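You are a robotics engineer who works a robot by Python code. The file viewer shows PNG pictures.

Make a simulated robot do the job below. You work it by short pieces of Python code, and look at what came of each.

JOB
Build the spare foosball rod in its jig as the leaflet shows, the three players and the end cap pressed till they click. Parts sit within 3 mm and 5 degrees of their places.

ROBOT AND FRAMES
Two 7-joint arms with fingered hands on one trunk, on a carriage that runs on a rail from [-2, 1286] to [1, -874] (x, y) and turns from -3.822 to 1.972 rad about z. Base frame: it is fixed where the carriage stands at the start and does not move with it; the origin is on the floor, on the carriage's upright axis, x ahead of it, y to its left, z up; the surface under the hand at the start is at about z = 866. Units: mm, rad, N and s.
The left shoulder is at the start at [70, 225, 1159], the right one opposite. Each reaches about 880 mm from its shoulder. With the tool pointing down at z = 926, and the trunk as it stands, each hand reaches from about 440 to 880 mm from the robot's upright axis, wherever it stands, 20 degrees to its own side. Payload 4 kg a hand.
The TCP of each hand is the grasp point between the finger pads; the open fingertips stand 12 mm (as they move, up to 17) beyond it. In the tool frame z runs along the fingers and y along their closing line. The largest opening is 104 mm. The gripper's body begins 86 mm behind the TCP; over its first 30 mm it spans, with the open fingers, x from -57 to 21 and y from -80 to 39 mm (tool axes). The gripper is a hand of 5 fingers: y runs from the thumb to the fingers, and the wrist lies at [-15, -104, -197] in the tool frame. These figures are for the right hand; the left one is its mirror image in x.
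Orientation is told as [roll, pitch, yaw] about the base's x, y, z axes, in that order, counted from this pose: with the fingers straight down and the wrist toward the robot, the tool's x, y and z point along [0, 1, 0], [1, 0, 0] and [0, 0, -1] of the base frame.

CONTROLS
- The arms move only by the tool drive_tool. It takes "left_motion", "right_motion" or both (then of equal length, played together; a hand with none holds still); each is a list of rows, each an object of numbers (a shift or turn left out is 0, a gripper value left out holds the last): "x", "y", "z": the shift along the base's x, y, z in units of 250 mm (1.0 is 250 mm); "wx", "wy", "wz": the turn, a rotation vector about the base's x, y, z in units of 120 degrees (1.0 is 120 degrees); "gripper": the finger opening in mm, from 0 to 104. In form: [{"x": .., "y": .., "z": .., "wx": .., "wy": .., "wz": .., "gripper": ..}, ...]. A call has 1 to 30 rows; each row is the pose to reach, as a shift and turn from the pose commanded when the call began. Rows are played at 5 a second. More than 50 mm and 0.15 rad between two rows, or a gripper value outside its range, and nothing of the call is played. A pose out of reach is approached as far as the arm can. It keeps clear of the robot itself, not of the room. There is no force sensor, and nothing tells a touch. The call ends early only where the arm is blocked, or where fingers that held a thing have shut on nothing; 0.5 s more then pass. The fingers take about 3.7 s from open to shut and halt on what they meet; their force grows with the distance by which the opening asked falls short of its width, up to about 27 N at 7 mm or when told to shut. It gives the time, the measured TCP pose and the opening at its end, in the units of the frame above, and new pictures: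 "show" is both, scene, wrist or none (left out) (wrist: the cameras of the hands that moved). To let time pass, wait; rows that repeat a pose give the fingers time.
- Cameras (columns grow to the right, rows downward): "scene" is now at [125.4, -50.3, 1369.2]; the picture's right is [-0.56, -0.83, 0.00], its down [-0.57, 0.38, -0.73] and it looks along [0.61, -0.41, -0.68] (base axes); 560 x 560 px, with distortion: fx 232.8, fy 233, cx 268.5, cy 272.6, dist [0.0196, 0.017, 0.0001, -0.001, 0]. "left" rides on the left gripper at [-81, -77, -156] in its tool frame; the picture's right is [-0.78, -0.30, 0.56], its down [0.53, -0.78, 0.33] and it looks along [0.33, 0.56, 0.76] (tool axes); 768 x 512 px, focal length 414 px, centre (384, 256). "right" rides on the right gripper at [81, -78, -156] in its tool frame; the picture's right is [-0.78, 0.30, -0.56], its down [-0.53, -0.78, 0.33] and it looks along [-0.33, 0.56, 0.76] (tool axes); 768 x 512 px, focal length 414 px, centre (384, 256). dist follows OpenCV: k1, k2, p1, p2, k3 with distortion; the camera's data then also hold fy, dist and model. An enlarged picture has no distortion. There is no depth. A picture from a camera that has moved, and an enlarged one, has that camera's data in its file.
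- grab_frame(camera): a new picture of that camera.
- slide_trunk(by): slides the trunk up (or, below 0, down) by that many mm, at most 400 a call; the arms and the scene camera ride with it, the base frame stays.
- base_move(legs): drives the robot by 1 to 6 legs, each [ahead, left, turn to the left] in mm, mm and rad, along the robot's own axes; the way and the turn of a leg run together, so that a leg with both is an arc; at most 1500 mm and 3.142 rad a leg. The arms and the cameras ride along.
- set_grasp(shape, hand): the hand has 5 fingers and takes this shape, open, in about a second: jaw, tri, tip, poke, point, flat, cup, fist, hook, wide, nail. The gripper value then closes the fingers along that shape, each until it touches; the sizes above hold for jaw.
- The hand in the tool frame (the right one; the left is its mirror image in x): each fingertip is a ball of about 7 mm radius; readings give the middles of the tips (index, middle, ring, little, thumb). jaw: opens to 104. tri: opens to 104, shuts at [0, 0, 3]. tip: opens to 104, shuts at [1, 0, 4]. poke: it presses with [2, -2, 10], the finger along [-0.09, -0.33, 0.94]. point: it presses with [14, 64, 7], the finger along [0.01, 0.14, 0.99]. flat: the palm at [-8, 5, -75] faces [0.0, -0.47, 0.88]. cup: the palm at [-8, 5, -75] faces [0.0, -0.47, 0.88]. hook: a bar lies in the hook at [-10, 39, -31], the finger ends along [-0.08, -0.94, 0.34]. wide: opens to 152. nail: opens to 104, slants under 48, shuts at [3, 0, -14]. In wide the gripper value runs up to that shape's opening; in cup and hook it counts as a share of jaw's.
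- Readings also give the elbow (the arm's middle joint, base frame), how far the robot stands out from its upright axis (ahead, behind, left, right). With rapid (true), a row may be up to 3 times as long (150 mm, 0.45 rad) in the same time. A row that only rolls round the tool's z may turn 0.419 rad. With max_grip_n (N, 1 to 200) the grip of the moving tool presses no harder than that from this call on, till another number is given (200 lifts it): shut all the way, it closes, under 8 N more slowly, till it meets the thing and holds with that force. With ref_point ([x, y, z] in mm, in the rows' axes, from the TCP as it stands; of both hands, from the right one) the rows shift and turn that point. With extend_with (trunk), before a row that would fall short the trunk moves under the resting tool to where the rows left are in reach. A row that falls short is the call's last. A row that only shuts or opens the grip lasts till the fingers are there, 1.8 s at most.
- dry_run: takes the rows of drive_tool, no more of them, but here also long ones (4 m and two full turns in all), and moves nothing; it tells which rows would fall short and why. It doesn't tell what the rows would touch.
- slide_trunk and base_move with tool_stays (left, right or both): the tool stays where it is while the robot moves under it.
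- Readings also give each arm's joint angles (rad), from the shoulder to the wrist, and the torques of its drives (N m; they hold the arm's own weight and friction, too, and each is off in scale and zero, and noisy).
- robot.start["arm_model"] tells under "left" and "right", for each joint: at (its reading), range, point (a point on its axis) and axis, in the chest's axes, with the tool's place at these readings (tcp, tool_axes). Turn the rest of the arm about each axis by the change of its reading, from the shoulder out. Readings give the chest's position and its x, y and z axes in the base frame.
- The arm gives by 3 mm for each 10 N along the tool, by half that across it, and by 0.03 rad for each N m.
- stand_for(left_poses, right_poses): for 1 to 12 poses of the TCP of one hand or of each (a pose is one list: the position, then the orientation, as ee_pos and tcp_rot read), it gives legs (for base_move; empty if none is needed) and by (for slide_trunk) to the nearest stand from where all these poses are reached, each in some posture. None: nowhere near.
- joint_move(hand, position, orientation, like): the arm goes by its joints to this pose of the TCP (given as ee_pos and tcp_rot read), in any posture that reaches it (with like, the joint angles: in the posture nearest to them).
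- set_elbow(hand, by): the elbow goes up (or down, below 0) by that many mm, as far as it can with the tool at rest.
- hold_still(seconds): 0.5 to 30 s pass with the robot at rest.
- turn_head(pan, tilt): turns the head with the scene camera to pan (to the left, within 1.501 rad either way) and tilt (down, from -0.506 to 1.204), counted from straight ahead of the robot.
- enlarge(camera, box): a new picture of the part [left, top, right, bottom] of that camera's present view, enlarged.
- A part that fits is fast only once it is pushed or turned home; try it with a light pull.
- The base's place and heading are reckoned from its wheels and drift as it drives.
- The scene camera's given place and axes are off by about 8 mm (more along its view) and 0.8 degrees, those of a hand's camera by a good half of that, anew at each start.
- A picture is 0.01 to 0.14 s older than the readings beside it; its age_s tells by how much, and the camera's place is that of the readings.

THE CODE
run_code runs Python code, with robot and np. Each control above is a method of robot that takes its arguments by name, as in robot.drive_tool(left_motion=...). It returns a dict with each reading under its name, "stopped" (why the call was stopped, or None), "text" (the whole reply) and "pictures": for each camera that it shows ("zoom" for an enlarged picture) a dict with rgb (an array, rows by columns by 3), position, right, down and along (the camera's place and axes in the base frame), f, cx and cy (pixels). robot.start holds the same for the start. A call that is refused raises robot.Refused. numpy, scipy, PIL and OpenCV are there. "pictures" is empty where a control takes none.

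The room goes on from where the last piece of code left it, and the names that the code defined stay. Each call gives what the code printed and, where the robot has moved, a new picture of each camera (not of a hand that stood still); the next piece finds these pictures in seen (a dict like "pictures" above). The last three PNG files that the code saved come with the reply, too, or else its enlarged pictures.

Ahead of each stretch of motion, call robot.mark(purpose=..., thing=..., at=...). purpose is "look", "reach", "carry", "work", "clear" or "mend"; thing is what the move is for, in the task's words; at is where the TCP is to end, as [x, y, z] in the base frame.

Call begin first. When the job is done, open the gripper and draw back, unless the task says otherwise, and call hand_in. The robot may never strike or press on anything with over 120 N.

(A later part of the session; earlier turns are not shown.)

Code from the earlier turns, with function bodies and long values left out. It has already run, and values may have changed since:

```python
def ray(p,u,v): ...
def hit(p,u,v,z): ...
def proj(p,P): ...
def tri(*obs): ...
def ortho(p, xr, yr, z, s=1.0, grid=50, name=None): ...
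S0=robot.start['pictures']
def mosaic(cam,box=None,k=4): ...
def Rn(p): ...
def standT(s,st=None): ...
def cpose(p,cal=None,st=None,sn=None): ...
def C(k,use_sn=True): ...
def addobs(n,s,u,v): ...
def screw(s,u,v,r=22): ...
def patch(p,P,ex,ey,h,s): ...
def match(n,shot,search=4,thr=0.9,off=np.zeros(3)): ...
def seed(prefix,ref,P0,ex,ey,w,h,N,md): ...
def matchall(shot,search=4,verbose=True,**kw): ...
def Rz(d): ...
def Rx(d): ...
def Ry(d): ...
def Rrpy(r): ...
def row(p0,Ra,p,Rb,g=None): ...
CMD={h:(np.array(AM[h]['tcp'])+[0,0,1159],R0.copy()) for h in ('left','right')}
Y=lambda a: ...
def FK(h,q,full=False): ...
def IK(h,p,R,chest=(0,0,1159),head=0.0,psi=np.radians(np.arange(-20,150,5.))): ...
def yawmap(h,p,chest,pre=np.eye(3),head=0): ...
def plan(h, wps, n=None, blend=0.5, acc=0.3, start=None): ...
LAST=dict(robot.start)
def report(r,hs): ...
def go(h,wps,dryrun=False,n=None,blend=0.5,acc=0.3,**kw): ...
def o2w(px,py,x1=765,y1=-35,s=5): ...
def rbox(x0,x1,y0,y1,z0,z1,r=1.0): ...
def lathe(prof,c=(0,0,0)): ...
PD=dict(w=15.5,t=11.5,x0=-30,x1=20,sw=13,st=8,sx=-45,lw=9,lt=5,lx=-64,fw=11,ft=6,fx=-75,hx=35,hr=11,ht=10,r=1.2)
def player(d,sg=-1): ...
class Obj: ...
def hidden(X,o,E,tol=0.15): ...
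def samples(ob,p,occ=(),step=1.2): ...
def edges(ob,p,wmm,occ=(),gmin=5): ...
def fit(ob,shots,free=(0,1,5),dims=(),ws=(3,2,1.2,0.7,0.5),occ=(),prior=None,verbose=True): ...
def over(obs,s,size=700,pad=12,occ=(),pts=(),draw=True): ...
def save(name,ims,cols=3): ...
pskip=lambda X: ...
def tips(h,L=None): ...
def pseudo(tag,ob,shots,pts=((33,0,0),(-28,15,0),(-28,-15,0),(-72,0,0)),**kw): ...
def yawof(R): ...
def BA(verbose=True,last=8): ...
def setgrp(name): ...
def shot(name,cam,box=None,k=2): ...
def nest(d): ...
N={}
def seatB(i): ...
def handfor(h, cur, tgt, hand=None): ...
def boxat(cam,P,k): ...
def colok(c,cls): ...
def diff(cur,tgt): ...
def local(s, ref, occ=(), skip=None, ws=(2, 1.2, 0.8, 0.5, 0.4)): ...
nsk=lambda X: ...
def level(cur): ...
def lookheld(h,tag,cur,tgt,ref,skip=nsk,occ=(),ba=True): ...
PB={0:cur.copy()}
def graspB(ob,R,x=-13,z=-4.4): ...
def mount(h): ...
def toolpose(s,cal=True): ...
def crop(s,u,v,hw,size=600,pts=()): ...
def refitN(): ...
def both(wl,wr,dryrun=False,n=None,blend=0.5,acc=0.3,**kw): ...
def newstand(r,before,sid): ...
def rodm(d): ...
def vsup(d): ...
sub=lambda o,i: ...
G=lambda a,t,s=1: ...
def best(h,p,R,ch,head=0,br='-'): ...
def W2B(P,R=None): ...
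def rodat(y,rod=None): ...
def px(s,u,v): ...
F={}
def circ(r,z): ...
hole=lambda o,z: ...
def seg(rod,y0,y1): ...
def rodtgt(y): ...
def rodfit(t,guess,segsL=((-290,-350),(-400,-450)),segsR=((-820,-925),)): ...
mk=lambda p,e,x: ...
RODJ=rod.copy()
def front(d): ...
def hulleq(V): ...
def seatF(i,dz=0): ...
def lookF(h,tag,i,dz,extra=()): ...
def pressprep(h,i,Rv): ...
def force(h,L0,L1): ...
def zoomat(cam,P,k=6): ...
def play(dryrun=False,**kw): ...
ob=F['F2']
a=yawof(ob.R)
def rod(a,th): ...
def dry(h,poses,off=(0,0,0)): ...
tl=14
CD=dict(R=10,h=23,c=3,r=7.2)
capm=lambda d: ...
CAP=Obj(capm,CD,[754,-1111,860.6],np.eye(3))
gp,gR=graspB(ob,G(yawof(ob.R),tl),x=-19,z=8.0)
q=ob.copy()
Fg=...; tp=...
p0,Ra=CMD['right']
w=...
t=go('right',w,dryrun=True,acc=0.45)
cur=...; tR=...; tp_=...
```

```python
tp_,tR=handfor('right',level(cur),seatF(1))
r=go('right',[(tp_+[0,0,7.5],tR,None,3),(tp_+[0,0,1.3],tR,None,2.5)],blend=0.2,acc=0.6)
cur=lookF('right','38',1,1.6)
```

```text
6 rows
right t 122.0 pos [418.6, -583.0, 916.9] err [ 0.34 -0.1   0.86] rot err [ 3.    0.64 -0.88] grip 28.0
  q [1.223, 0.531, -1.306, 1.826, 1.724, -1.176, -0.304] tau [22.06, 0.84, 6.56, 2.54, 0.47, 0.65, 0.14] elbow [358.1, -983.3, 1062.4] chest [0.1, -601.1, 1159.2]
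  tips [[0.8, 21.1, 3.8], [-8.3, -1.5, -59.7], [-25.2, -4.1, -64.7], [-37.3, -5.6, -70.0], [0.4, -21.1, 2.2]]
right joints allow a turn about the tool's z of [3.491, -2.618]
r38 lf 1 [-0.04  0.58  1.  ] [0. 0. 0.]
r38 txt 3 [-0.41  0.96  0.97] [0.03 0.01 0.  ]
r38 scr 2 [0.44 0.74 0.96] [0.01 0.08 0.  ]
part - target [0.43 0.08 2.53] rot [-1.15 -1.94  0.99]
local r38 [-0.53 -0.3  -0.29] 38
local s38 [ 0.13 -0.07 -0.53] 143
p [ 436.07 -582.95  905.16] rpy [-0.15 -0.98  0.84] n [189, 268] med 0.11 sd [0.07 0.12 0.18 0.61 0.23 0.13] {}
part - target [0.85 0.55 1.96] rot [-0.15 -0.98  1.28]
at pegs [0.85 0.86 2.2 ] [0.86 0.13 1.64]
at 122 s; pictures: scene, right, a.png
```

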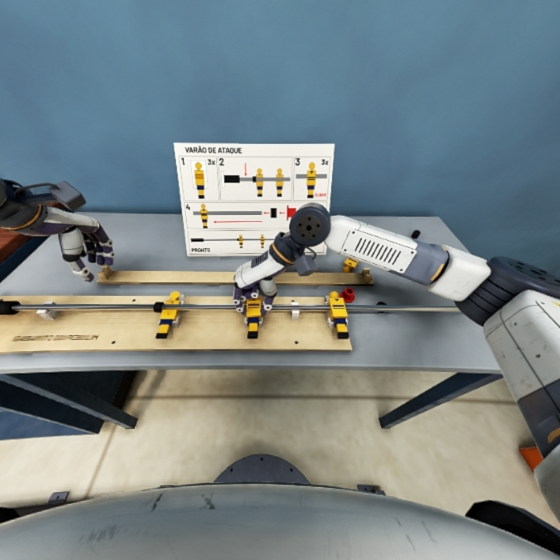

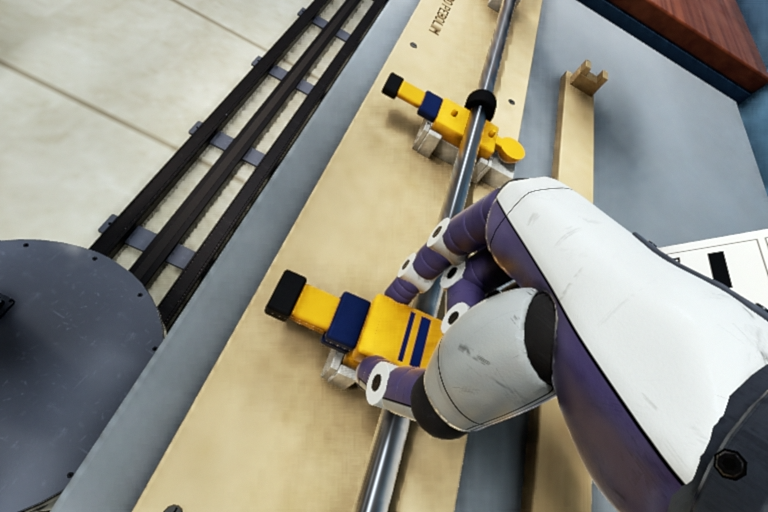

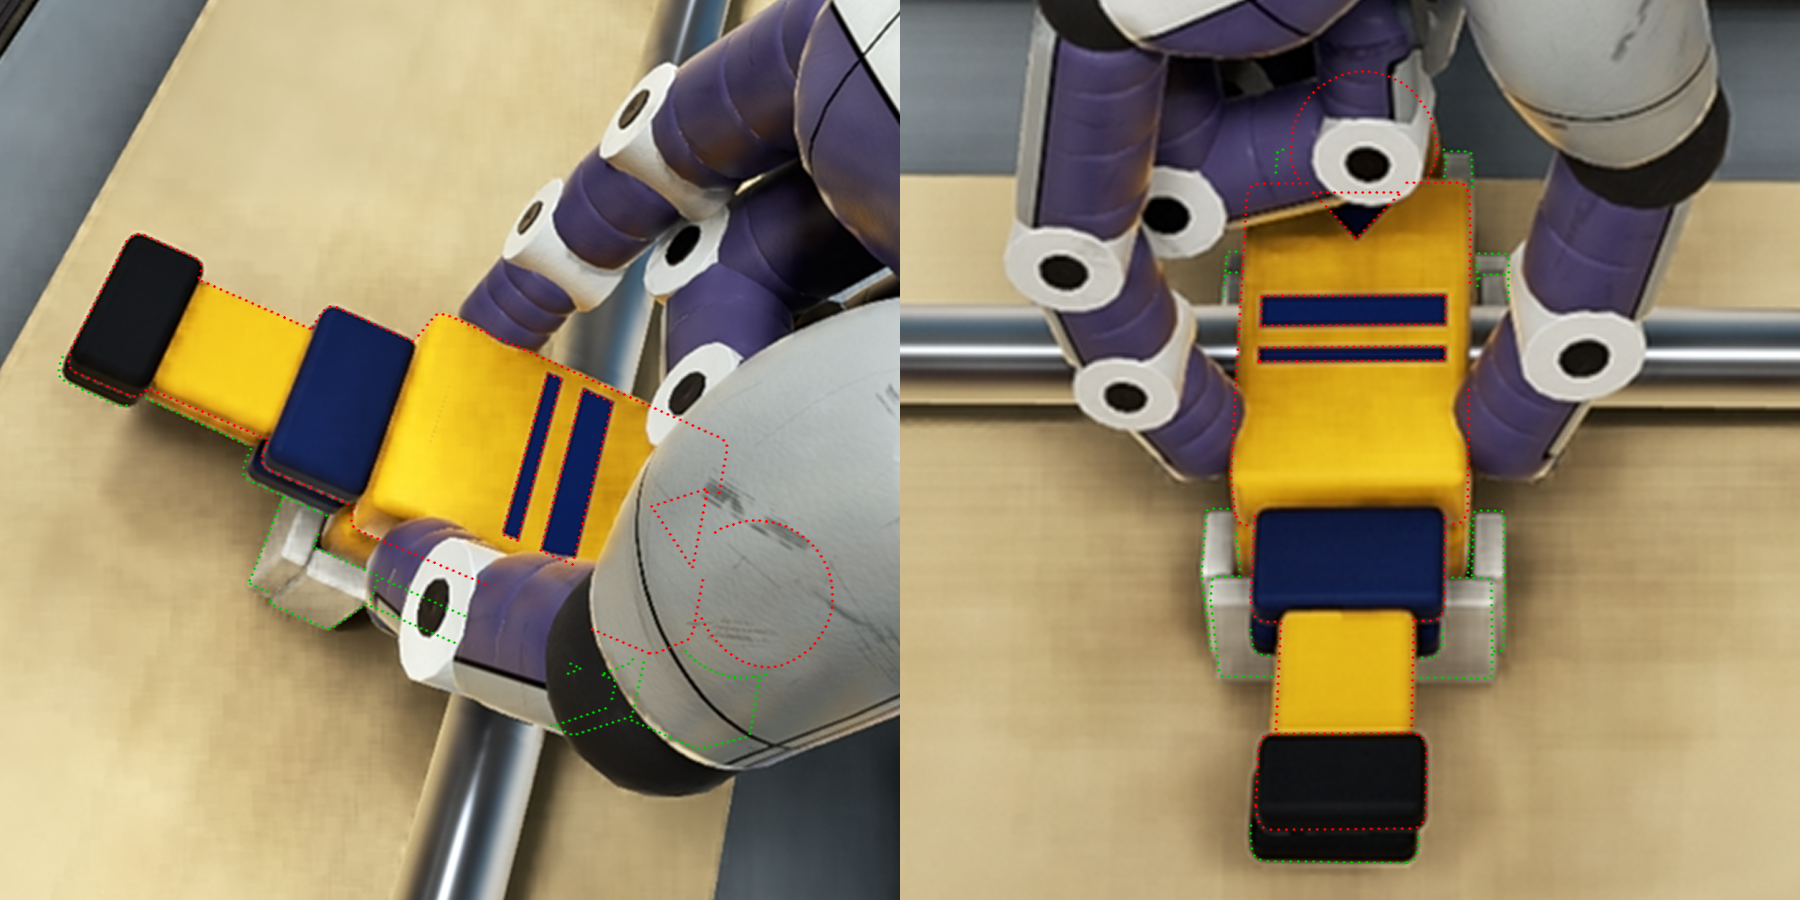

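```python
def pressprep(h,i,Rv):
    p0,Ra=CMD[h];R=PB[i].R@Rv;P,R=W2B(PB[i].pt([-2.0,0,13+11])+R@[0,2.5,0],R)
    robot.mark(purpose='work',thing='player front half',at=P.tolist())
    play(**{h:[(p0,Ra,38)]})
    go(h,[(p0+[0,0,18],Ra,38,10),(P+[0,0,8],R,0,8)],n=11,max_grip_n=200)
    return P,R
PP,PR=pressprep('right',1,Y(90))
cur=lookF('right','39',1,1.6)
```

```text
right t 123.4 pos [418.4, -582.7, 916.9] err [0.14 0.2  0.86] rot err [ 3.    0.64 -0.88] grip 39.1
  q [1.223, 0.531, -1.306, 1.826, 1.724, -1.175, -0.304] tau [22.94, 0.11, 6.77, 2.2, 0.49, 0.49, 0.07] elbow [358.1, -983.3, 1062.4] chest [0.2, -601.0, 1159.2]
  tips [[-0.6, 25.6, 4.0], [-7.8, -3.7, -49.4], [-25.4, -7.6, -56.7], [-37.7, -7.9, -63.8], [-0.2, -26.1, 2.1]]
right joints allow a turn about the tool's z of [3.491, -2.618]
11 rows
right t 126.1 pos [434.0, -581.7, 935.5] err [ 0.53 -0.75  0.3 ] rot err [ 3.   -0.03 -2.18] grip 0.0
  q [1.276, 0.557, -1.309, 1.953, 1.517, -1.121, -0.234] tau [22.24, 1.09, 6.89, 1.88, 0.3, 0.54, 0.09] elbow [357.8, -990.2, 1077.1] chest [0.2, -601.0, 1159.2]
  tips [[1.7, 4.5, 4.3], [-8.0, -3.8, -47.4], [-25.1, -5.8, -55.4], [-35.8, -7.9, -61.9], [-0.5, -7.6, 3.5]]
right joints allow a turn about the tool's z of [2.793, -2.967]
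r39 lf 1 [0.48 2.01 0.99] [0. 0. 0.]
r39 txt 1 [3.21 0.57 0.97] [0. 0. 0.]
r39 scr 2 [3.34 0.71 0.97] [0.05 0.46 0.  ]
part - target [0.29 0.25 1.22] rot [ 0.08 -0.82  0.71]
local r39 [-0.17 -0.15 -0.55] 63
local s39 [ 0.15 -0.08 -0.58] 142
p [ 435.52 -583.08  904.73] rpy [ 0.16 -0.6   0.31] n [201, 255] med 0.14 sd [0.1  0.11 0.19 0.54 0.25 0.11] {}
part - target [0.31 0.42 1.53] rot [ 0.16 -0.6   0.75]
at pegs [0.31 0.6  1.68] [0.31 0.17 1.33]
at 126 s; pictures: scene, right, a.png
```

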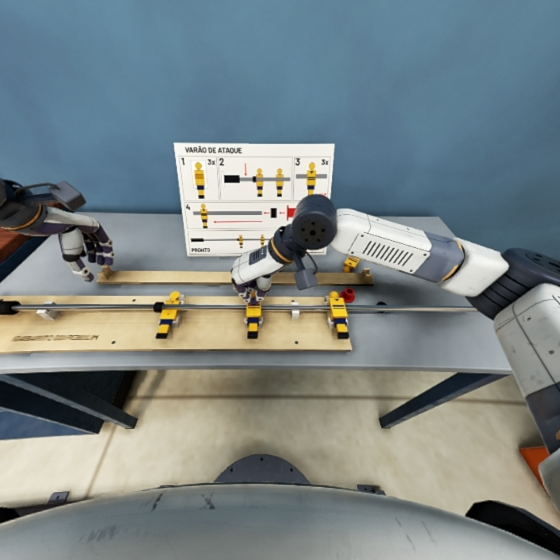

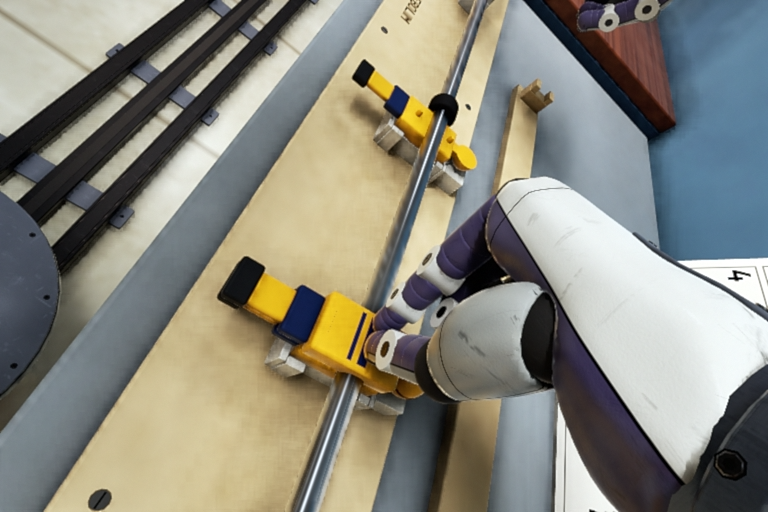

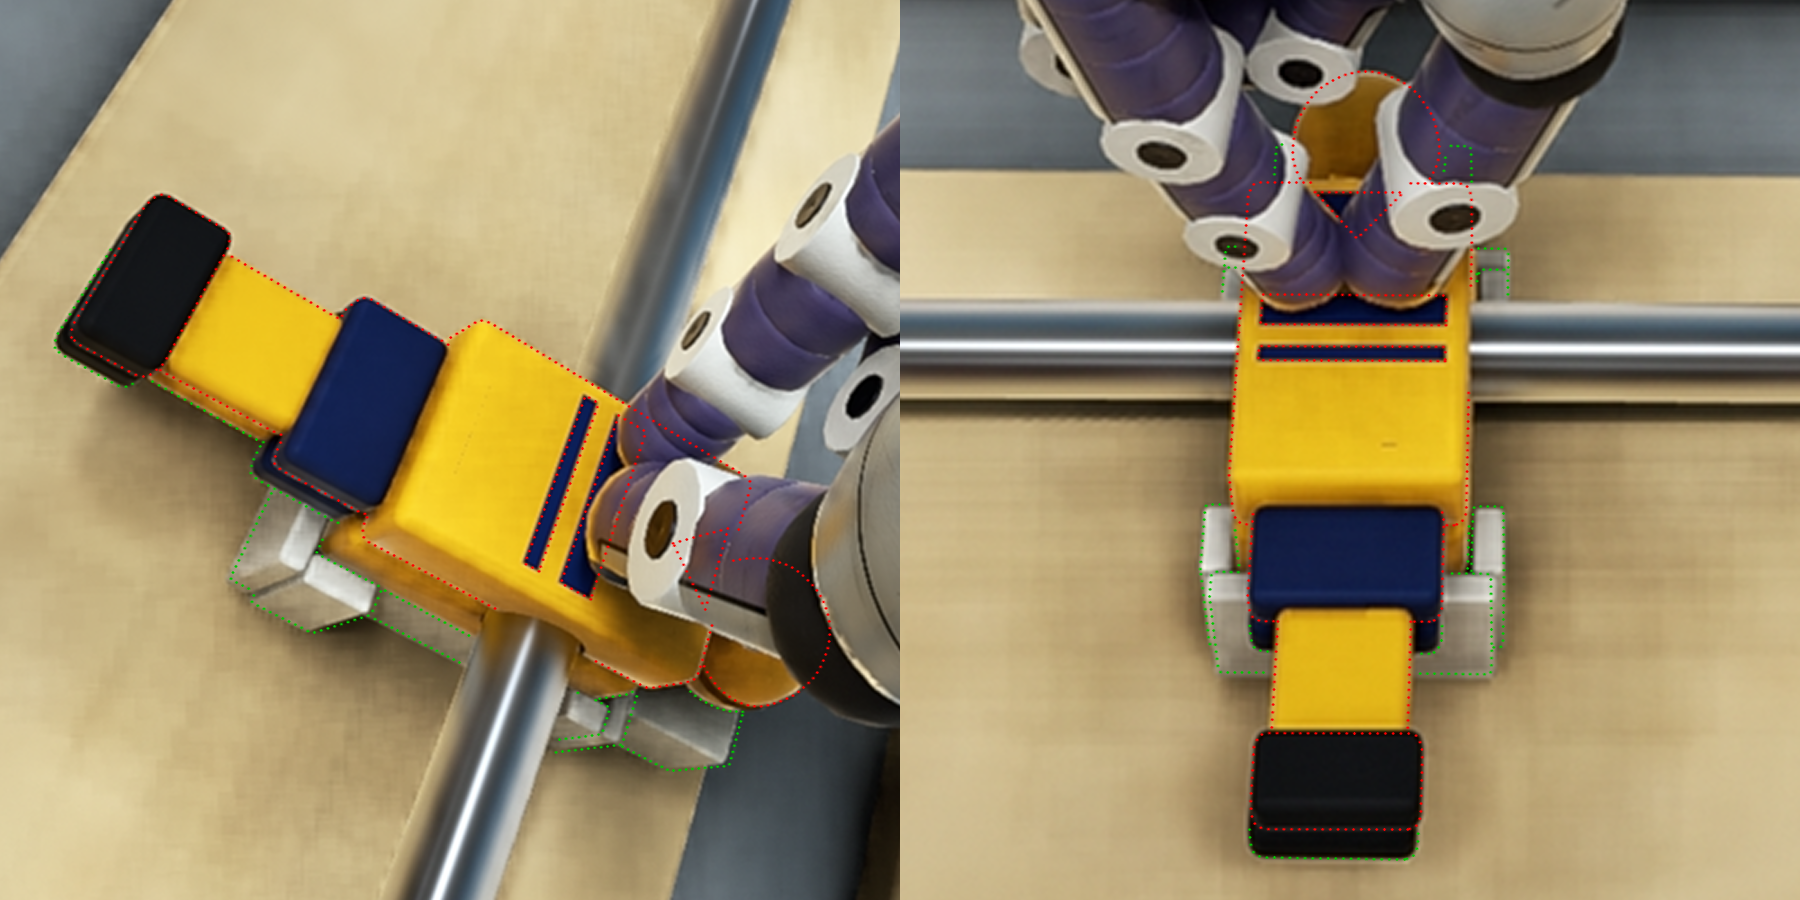

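```python
L0=dict(LAST)
r=go('right',[(PP+[0,0,1.5],PR,None,4),(PP+[0,0,-13],PR,None,3)],blend=0.2,acc=0.6)
print('force on hand',force('right',L0,LAST))
cur=lookF('right','40',1,0.3)
```

```text
9 rows
right t 128.5 pos [431.2, -582.9, 926.1] err [-2.27 -1.95 11.9 ] rot err [ 2.94 -5.03 -8.19] grip 0.0
  q [1.274, 0.562, -1.335, 1.953, 1.506, -1.096, -0.237] tau [9.91, 1.39, -1.18, -0.51, -1.15, 0.08, -0.33] elbow [358.8, -993.4, 1076.6] chest [-2.4, -602.5, 1157.8]
  tips [[2.0, 1.3, 3.4], [-8.1, -2.9, -54.8], [-24.9, -6.0, -61.3], [-37.2, -7.0, -66.7], [-3.2, -5.2, 2.2]]
right joints allow a turn about the tool's z of [2.793, -2.967]
force on hand [ -4.38 -10.19  27.15]
r40 scr 2 [ 1.72 -0.29  0.97] [0.1  0.14 0.  ]
part - target [ 0.55  0.52 -0.17] rot [0.46 0.28 1.4 ]
local r40 [-0.31 -0.16 -0.14] 44
local s40 [ 0.14 -0.59  0.14] 142
p [ 436.38 -582.51  902.92] rpy [ 0.12 -0.69  0.73] n [165, 189] med 0.14 sd [0.12 0.12 0.27 0.64 0.31 0.12] {}
part - target [ 1.17  0.98 -0.28] rot [ 0.12 -0.69  1.17]
at pegs [ 1.16  1.27 -0.11] [ 1.17  0.6  -0.5 ]
at 128 s; pictures: scene, right, a.png
```

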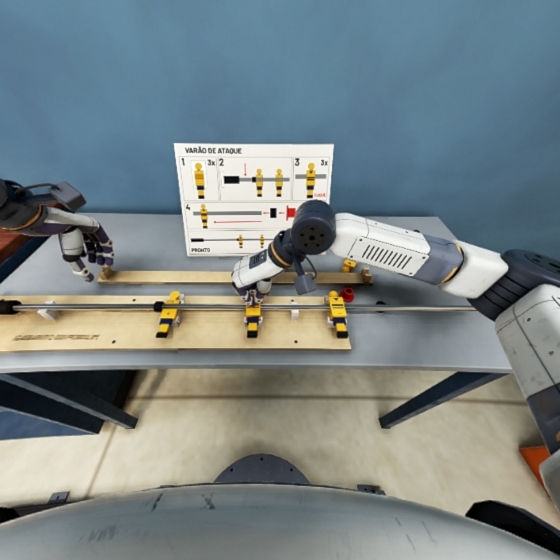

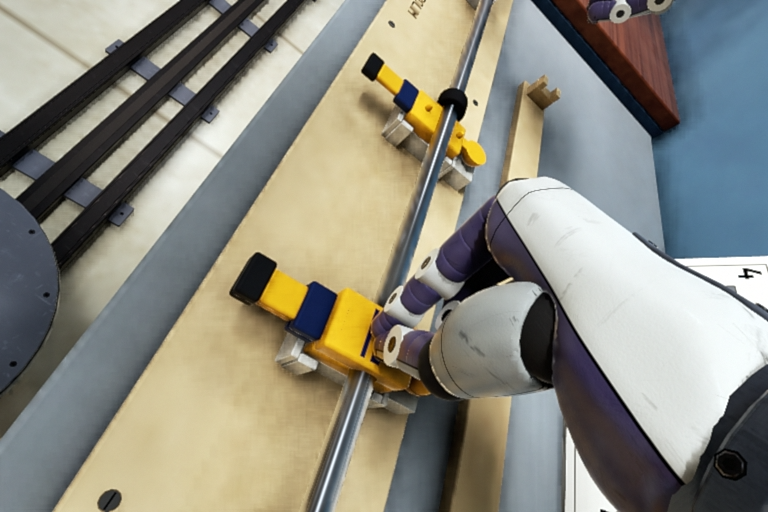

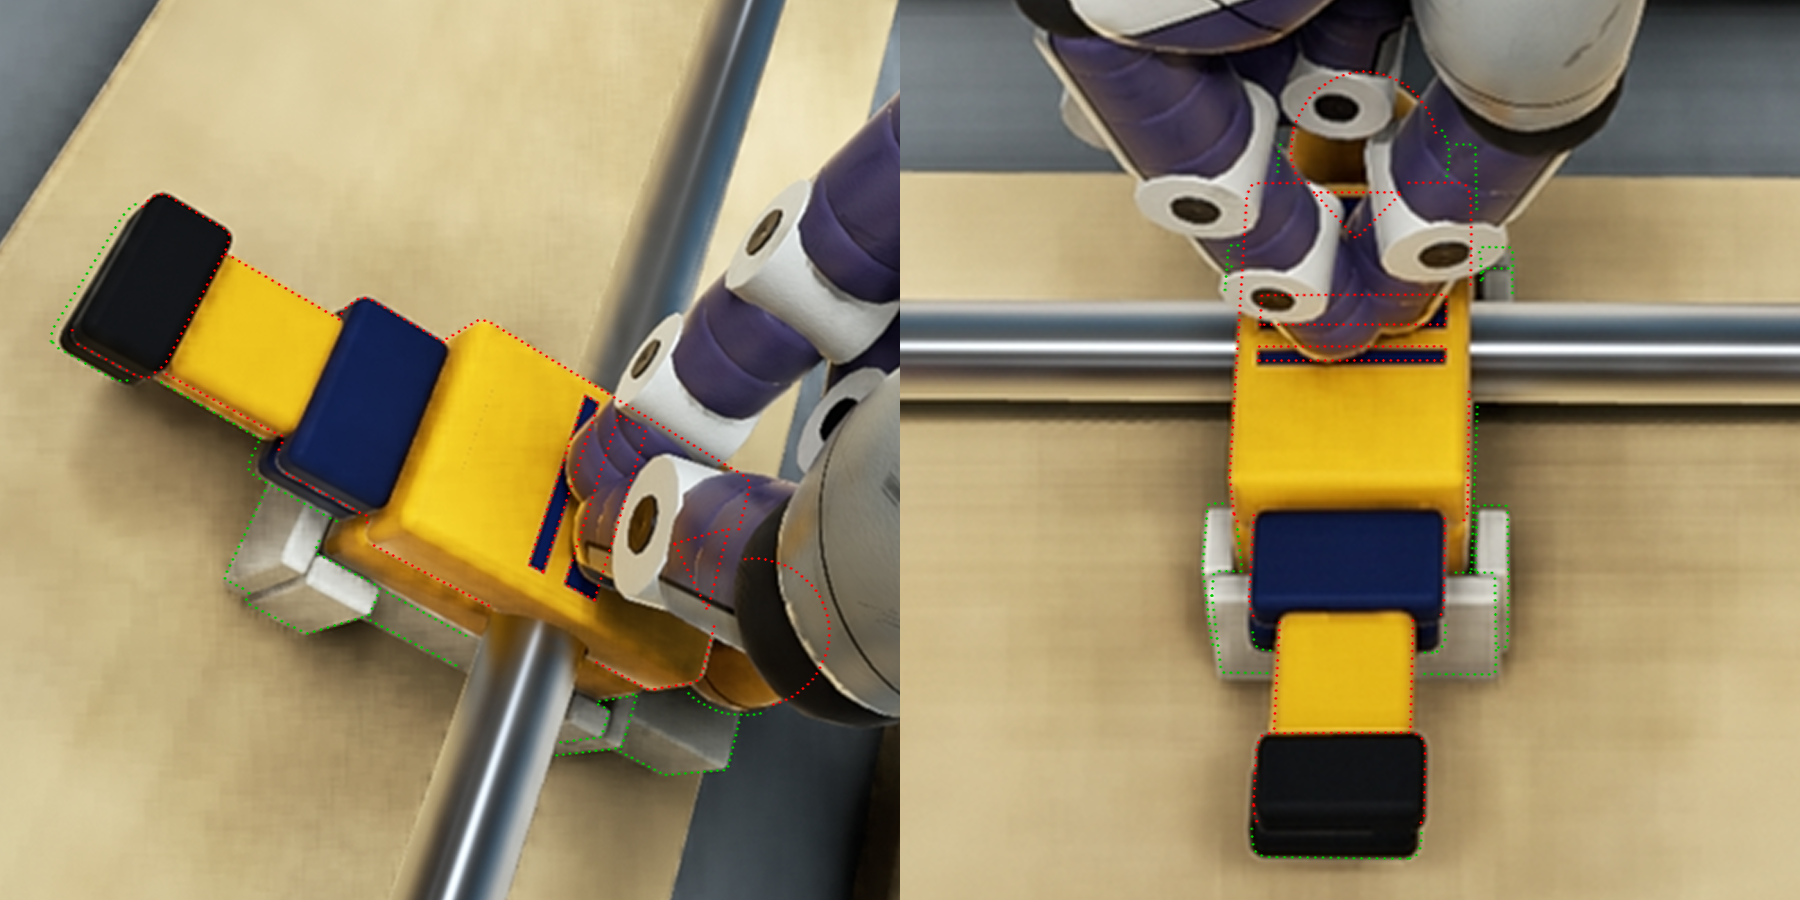

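```python
PB[1].p[:2]+=[0.7,0.6];PB[1].R=Rz(0.1)
gp,gR=graspB(seatF(1),G(0.1,0),x=-18.5,z=8.0)
r=go('right',[(PP+[0,0,4],PR,0,6),(gp+[0,0,22],gR,42,2.6),(gp,gR,42,7)],blend=0.3,acc=0.6)
r=play(right=[(gp,gR,24)],max_grip_n=12)
cur=lookF('right','41',1,0)
r=go('right',[(gp+[0,0,2.8],gR,None,2)],acc=0.6)
shot('r42','right',None,2);shot('s42','scene',boxat('scene',PB[1].pt([-15,0,0]),6),6);matchall('r42');BA(False)
cur=seatF(1,1);fit(cur,['r42','s42'],range(6));diff(cur,seatF(1))
bk=Obj(player,PD,cur.p,cur.R,pskip)
save('a.png',[over([cur,bk,N[1]],s,900,10,occ=[RODJ]) for s in ('r42','s42')])
```

```text
14 rows
right t 131.7 pos [417.4, -581.8, 914.7] err [-0.6   1.13  0.1 ] rot err [ 4.    2.   -3.56] grip 38.2
  q [1.243, 0.578, -1.346, 2.0, 1.471, -1.084, -0.216] tau [21.11, 0.16, 6.48, 2.0, 0.23, 0.65, 0.05] elbow [353.9, -991.6, 1067.4] chest [0.5, -601.2, 1158.9]
  tips [[-0.2, 27.9, 3.7], [-7.9, -3.6, -47.2], [-25.3, -6.9, -55.0], [-36.3, -7.7, -62.5], [0.3, -27.9, 3.2]]
right joints allow a turn about the tool's z of [2.793, -2.967]
right t 133.1 pos [417.4, -582.0, 914.6] err [-0.6   0.93  0.  ] rot err [ 4.   -0.   -3.56] grip 27.1
  q [1.243, 0.578, -1.346, 2.002, 1.471, -1.084, -0.216] tau [21.87, 1.0, 7.08, 2.07, 0.31, 0.8, 0.1] elbow [353.9, -991.6, 1067.4] chest [0.5, -601.3, 1158.9]
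  tips [[0.3, 20.8, 4.6], [-7.3, -2.7, -53.8], [-24.7, -6.3, -60.8], [-35.8, -7.1, -67.1], [-0.4, -21.0, 3.0]]
right joints allow a turn about the tool's z of [2.793, -2.967]
r41 scr 1 [ 2.94 -0.08  0.96] [0. 0. 0.]
part - target [ 0.2   0.33 -0.4 ] rot [-0.1   0.04  0.69]
local r41 [-0.21  0.04 -0.76] 65
local s41 [-0.18 -0.04 -0.19] 128
p [ 436.31 -582.36  903.15] rpy [0.5  0.25 0.92] n [195, 256] med 0.13 sd [0.11 0.14 0.19 0.62 0.22 0.14] {}
part - target [ 0.39  0.53 -0.05] rot [0.5  0.25 0.82]
at pegs [ 0.39  0.73 -0.11] [0.4  0.26 0.03]
4 rows
right t 134.4 pos [419.5, -583.7, 916.1] err [ 1.5  -0.77 -1.3 ] rot err [ 4.   -0.   -3.56] grip 26.3
  q [1.246, 0.578, -1.342, 2.002, 1.475, -1.087, -0.216] tau [22.7, 0.74, 7.55, 2.42, 0.34, 0.77, 0.13] elbow [352.1, -994.1, 1070.7] chest [0.8, -601.2, 1158.8]
  tips [[0.3, 20.8, 4.6], [-7.8, -2.9, -59.8], [-24.8, -5.7, -66.2], [-37.2, -5.7, -71.0], [-0.4, -21.0, 3.0]]
right joints allow a turn about the tool's z of [2.793, -2.967]
r42 txt 1 [-0.4  -0.36  0.96] [0. 0. 0.]
r42 scr 1 [ 0.17 -0.47  0.97] [0. 0. 0.]
p [ 436.44 -582.49  903.07] rpy [0.01 2.52 0.9 ] n [198, 253] med 0.08 sd [0.11 0.13 0.17 0.52 0.19 0.12] {}
part - target [ 0.53  0.41 -0.13] rot [-0.01  2.52  0.8 ]
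at 134 s; pictures: scene, right, a.png
```

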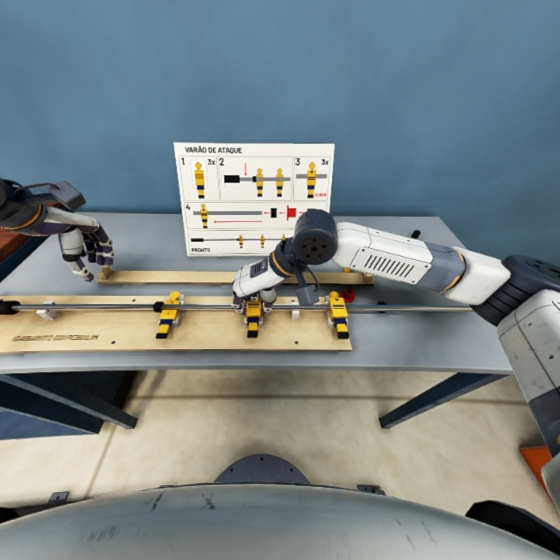

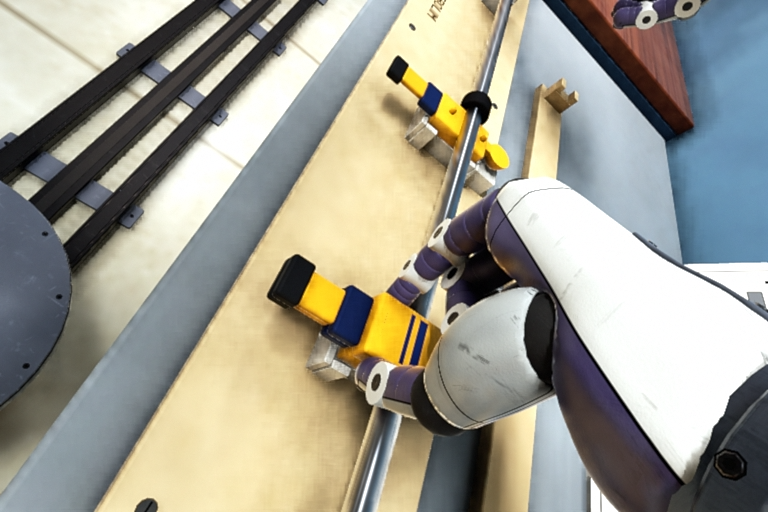

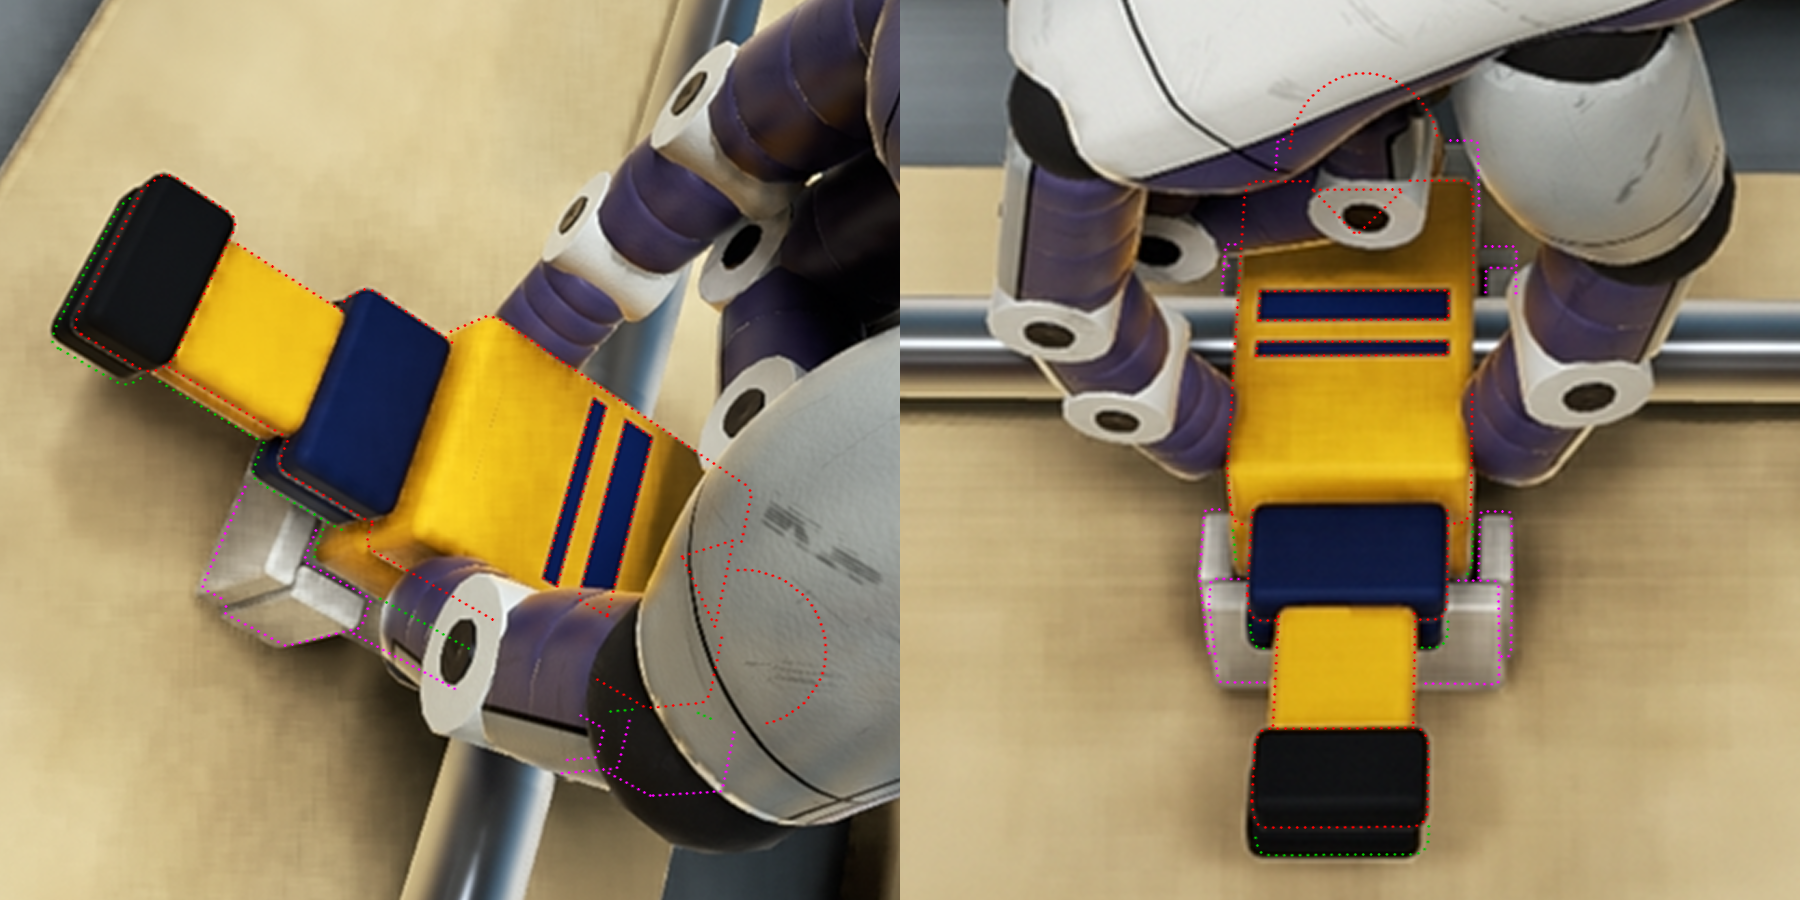

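```python
r=go('right',[(gp+[0,0,-0.3],gR,None,2)],acc=0.6)
mount('right')
def intool(sv,sh):
    P,T=toolpose(sh);p=dict(C(sv));p['position']=T.T@(p['position']-P)
    for k_ in ('right','down','along'): p[k_]=T.T@p[k_]
    return p
views=[intool('s13','r13'),intool('s33','r33'),intool('s1','r1'),intool('s19','r19'),intool('s8','r8'),intool('l1','r1')]
ims=[]
for p in views:
    X=np.array([-25,10,-50.]);u=proj(p,X);sc=p['f']/((X-p['position'])@p['along']);ims.append(crop(p,*u,75*sc,600));print(u,sc,p['position']/np.linalg.norm(p['position']))
save('a.png',ims)
```

```text
4 rows
right t 135.7 pos [417.9, -583.7, 914.1] err [-0.1  -0.77 -0.2 ] rot err [ 4.   -0.   -3.56] grip 26.9
  q [1.243, 0.578, -1.344, 2.0, 1.471, -1.084, -0.218] tau [22.03, 1.29, 7.08, 2.25, 0.27, 0.7, 0.07] elbow [352.7, -992.6, 1068.8] chest [0.6, -601.2, 1158.9]
  tips [[1.1, 21.9, 4.0], [-7.8, -2.9, -59.8], [-24.8, -5.7, -66.2], [-37.2, -5.7, -71.0], [-0.4, -21.0, 3.0]]
right joints allow a turn about the tool's z of [2.793, -2.967]
[  81.75  -77.84 -155.54] [0.97 0.92 0.8 ] 44 [1.26 1.34 1.43]
[271.95 262.91] 2.237396317631784 [-0.72 -0.28 -0.63]
[1625.49  142.91] 2.0774511907804816 [-0.66 -0.22 -0.72]
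[381.83 230.7 ] 1.9874786154081292 [ 0.62 -0.51 -0.6 ]
[2425.13  619.85] 2.419377230425191 [ 0.49 -0.73 -0.47]
[229.19 200.69] 1.9466541598832372 [ 0.41  0.36 -0.84]
[507.21 325.14] 3.668949355521516 [ 0.46 -0.39 -0.8 ]
at 136 s; pictures: scene, a.png
```

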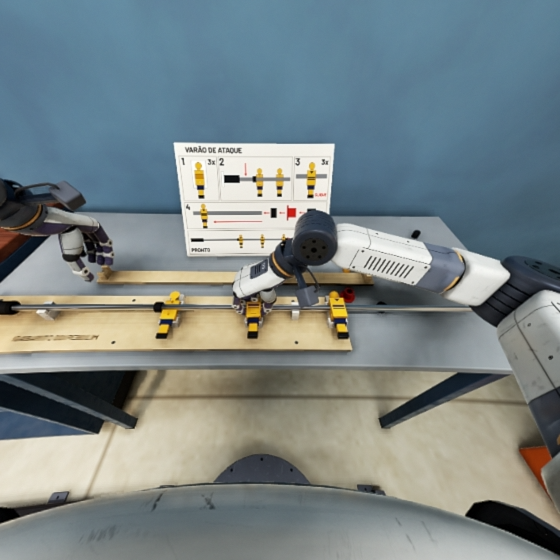

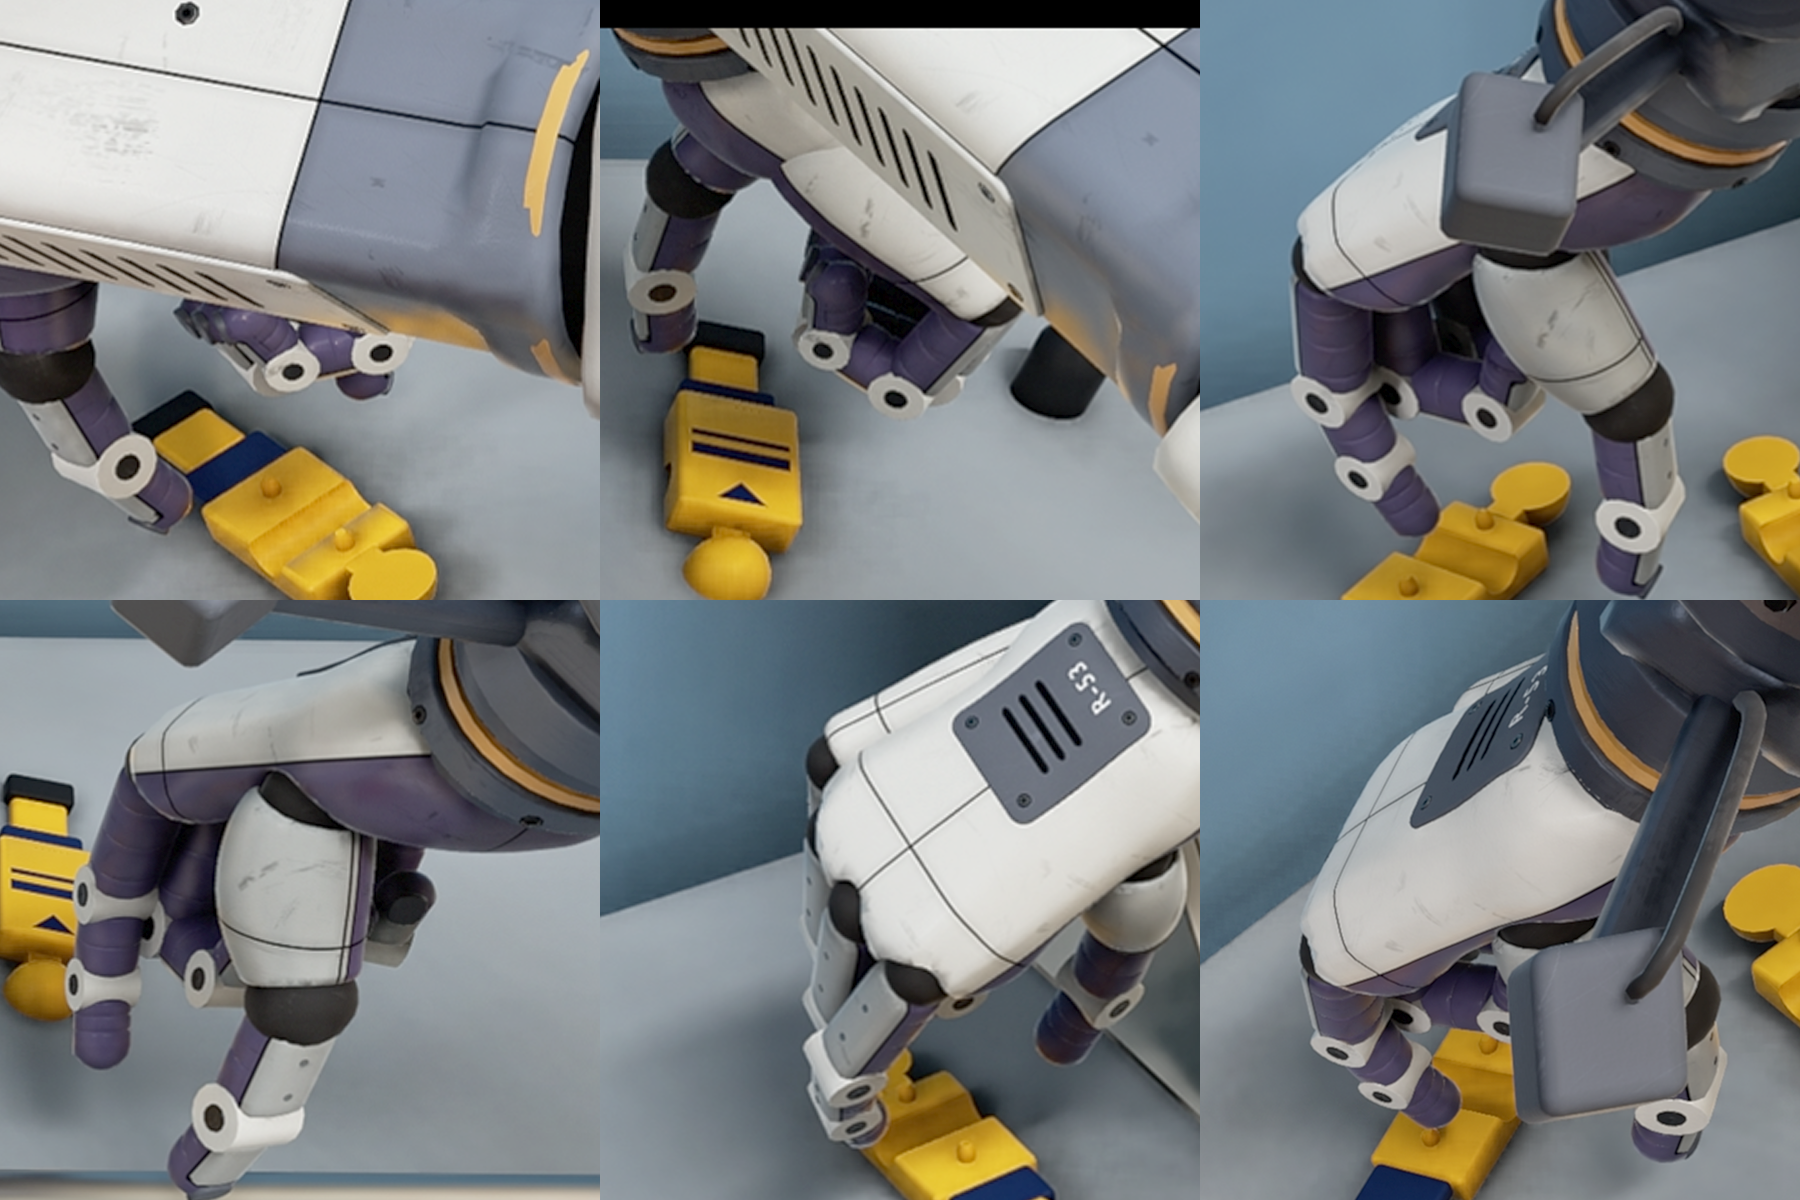

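```python
def vp(i,x,y):
    p=views[i];X=np.array([-25,10,-50.]);u=proj(p,X);sc=p['f']/((X-p['position'])@p['along']);k_=300/(75*sc)
    return (p,u[0]+(x%600-300)/k_,u[1]+(y%600-300)/k_)
for n,o in dict(midDIP=[(2,1486,411),(3,198,978),(5,1502,1022),(4,962,1003)],midPIP=[(2,1393,394),(3,152,928),(5,1405,1016)],idxPIP=[(2,1318,401),(3,82,893),(4,861,1092)],idxDIP=[(2,1357,479),(3,74,983),(4,855,1127)],thIP=[(2,1626,527),(3,213,1118),(4,1120,1007)],thMCP=[(2,1632,400),(3,302,1000),(1,688,180),(0,50,360)],idxMCP=[(2,1305,262),(4,913,982)]).items(): print(n,tri(*[vp(*x) for x in o]))
for n,o,xx in (('litDIP',[(0,291,372),(1,823,351)],-46),('litPIP',[(0,380,352),(1,897,399)],-51),('litMCP',[(1,985,305)],-52)):
    for x in o:
        a_,d_=ray(*vp(*x));print(n,a_+d_*(xx-a_[0])/d_[0])
print(tri(vp(1,995,310),vp(4,825,762)))
shot('s43','scene',[400,100,560,520],3)
ims=[ortho(C(s),(-400,1000),(-2200,-1000),0,0.55,grid=100) for s in ('s43','s0','r33')]
p=dict(S0['scene']);p['cam']='scene';p['stand']=0;ims[1]=ortho(C(p),(-400,1000),(-2200,-1000),0,0.55,grid=100)
save('a.png',ims)
```

```text
midDIP (array([ -2.27,   3.21, -32.17]), [0.7, 0.8, 0.7, 0.9])
midPIP (array([ -3.82,  31.55, -29.76]), [0.2, 0.4, 0.3])
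idxPIP (array([ 12.64,  40.5 , -35.66]), [0.6, 0.6, 0.4])
idxDIP (array([  8.62,  37.41, -10.11]), [1.1, 1.0, 0.3])
thIP (array([  9.54, -40.66, -17.92]), [0.3, 0.2, 0.1])
thMCP (array([  1.16, -42.21, -51.3 ]), [1.0, 0.7, 0.9, 1.3])
idxMCP (array([ 14.12,  32.04, -79.74]), [0.4, 0.4])
litDIP [-46.    -7.28 -49.85]
litDIP [-46.    -6.83 -49.92]
litPIP [-51.    12.99 -44.74]
litPIP [-51.    13.18 -43.61]
litMCP [-52.    17.2  -82.03]
(array([-50.59,  20.14, -79.69]), [0.2, 0.2])
at 136 s; pictures: a.png
```

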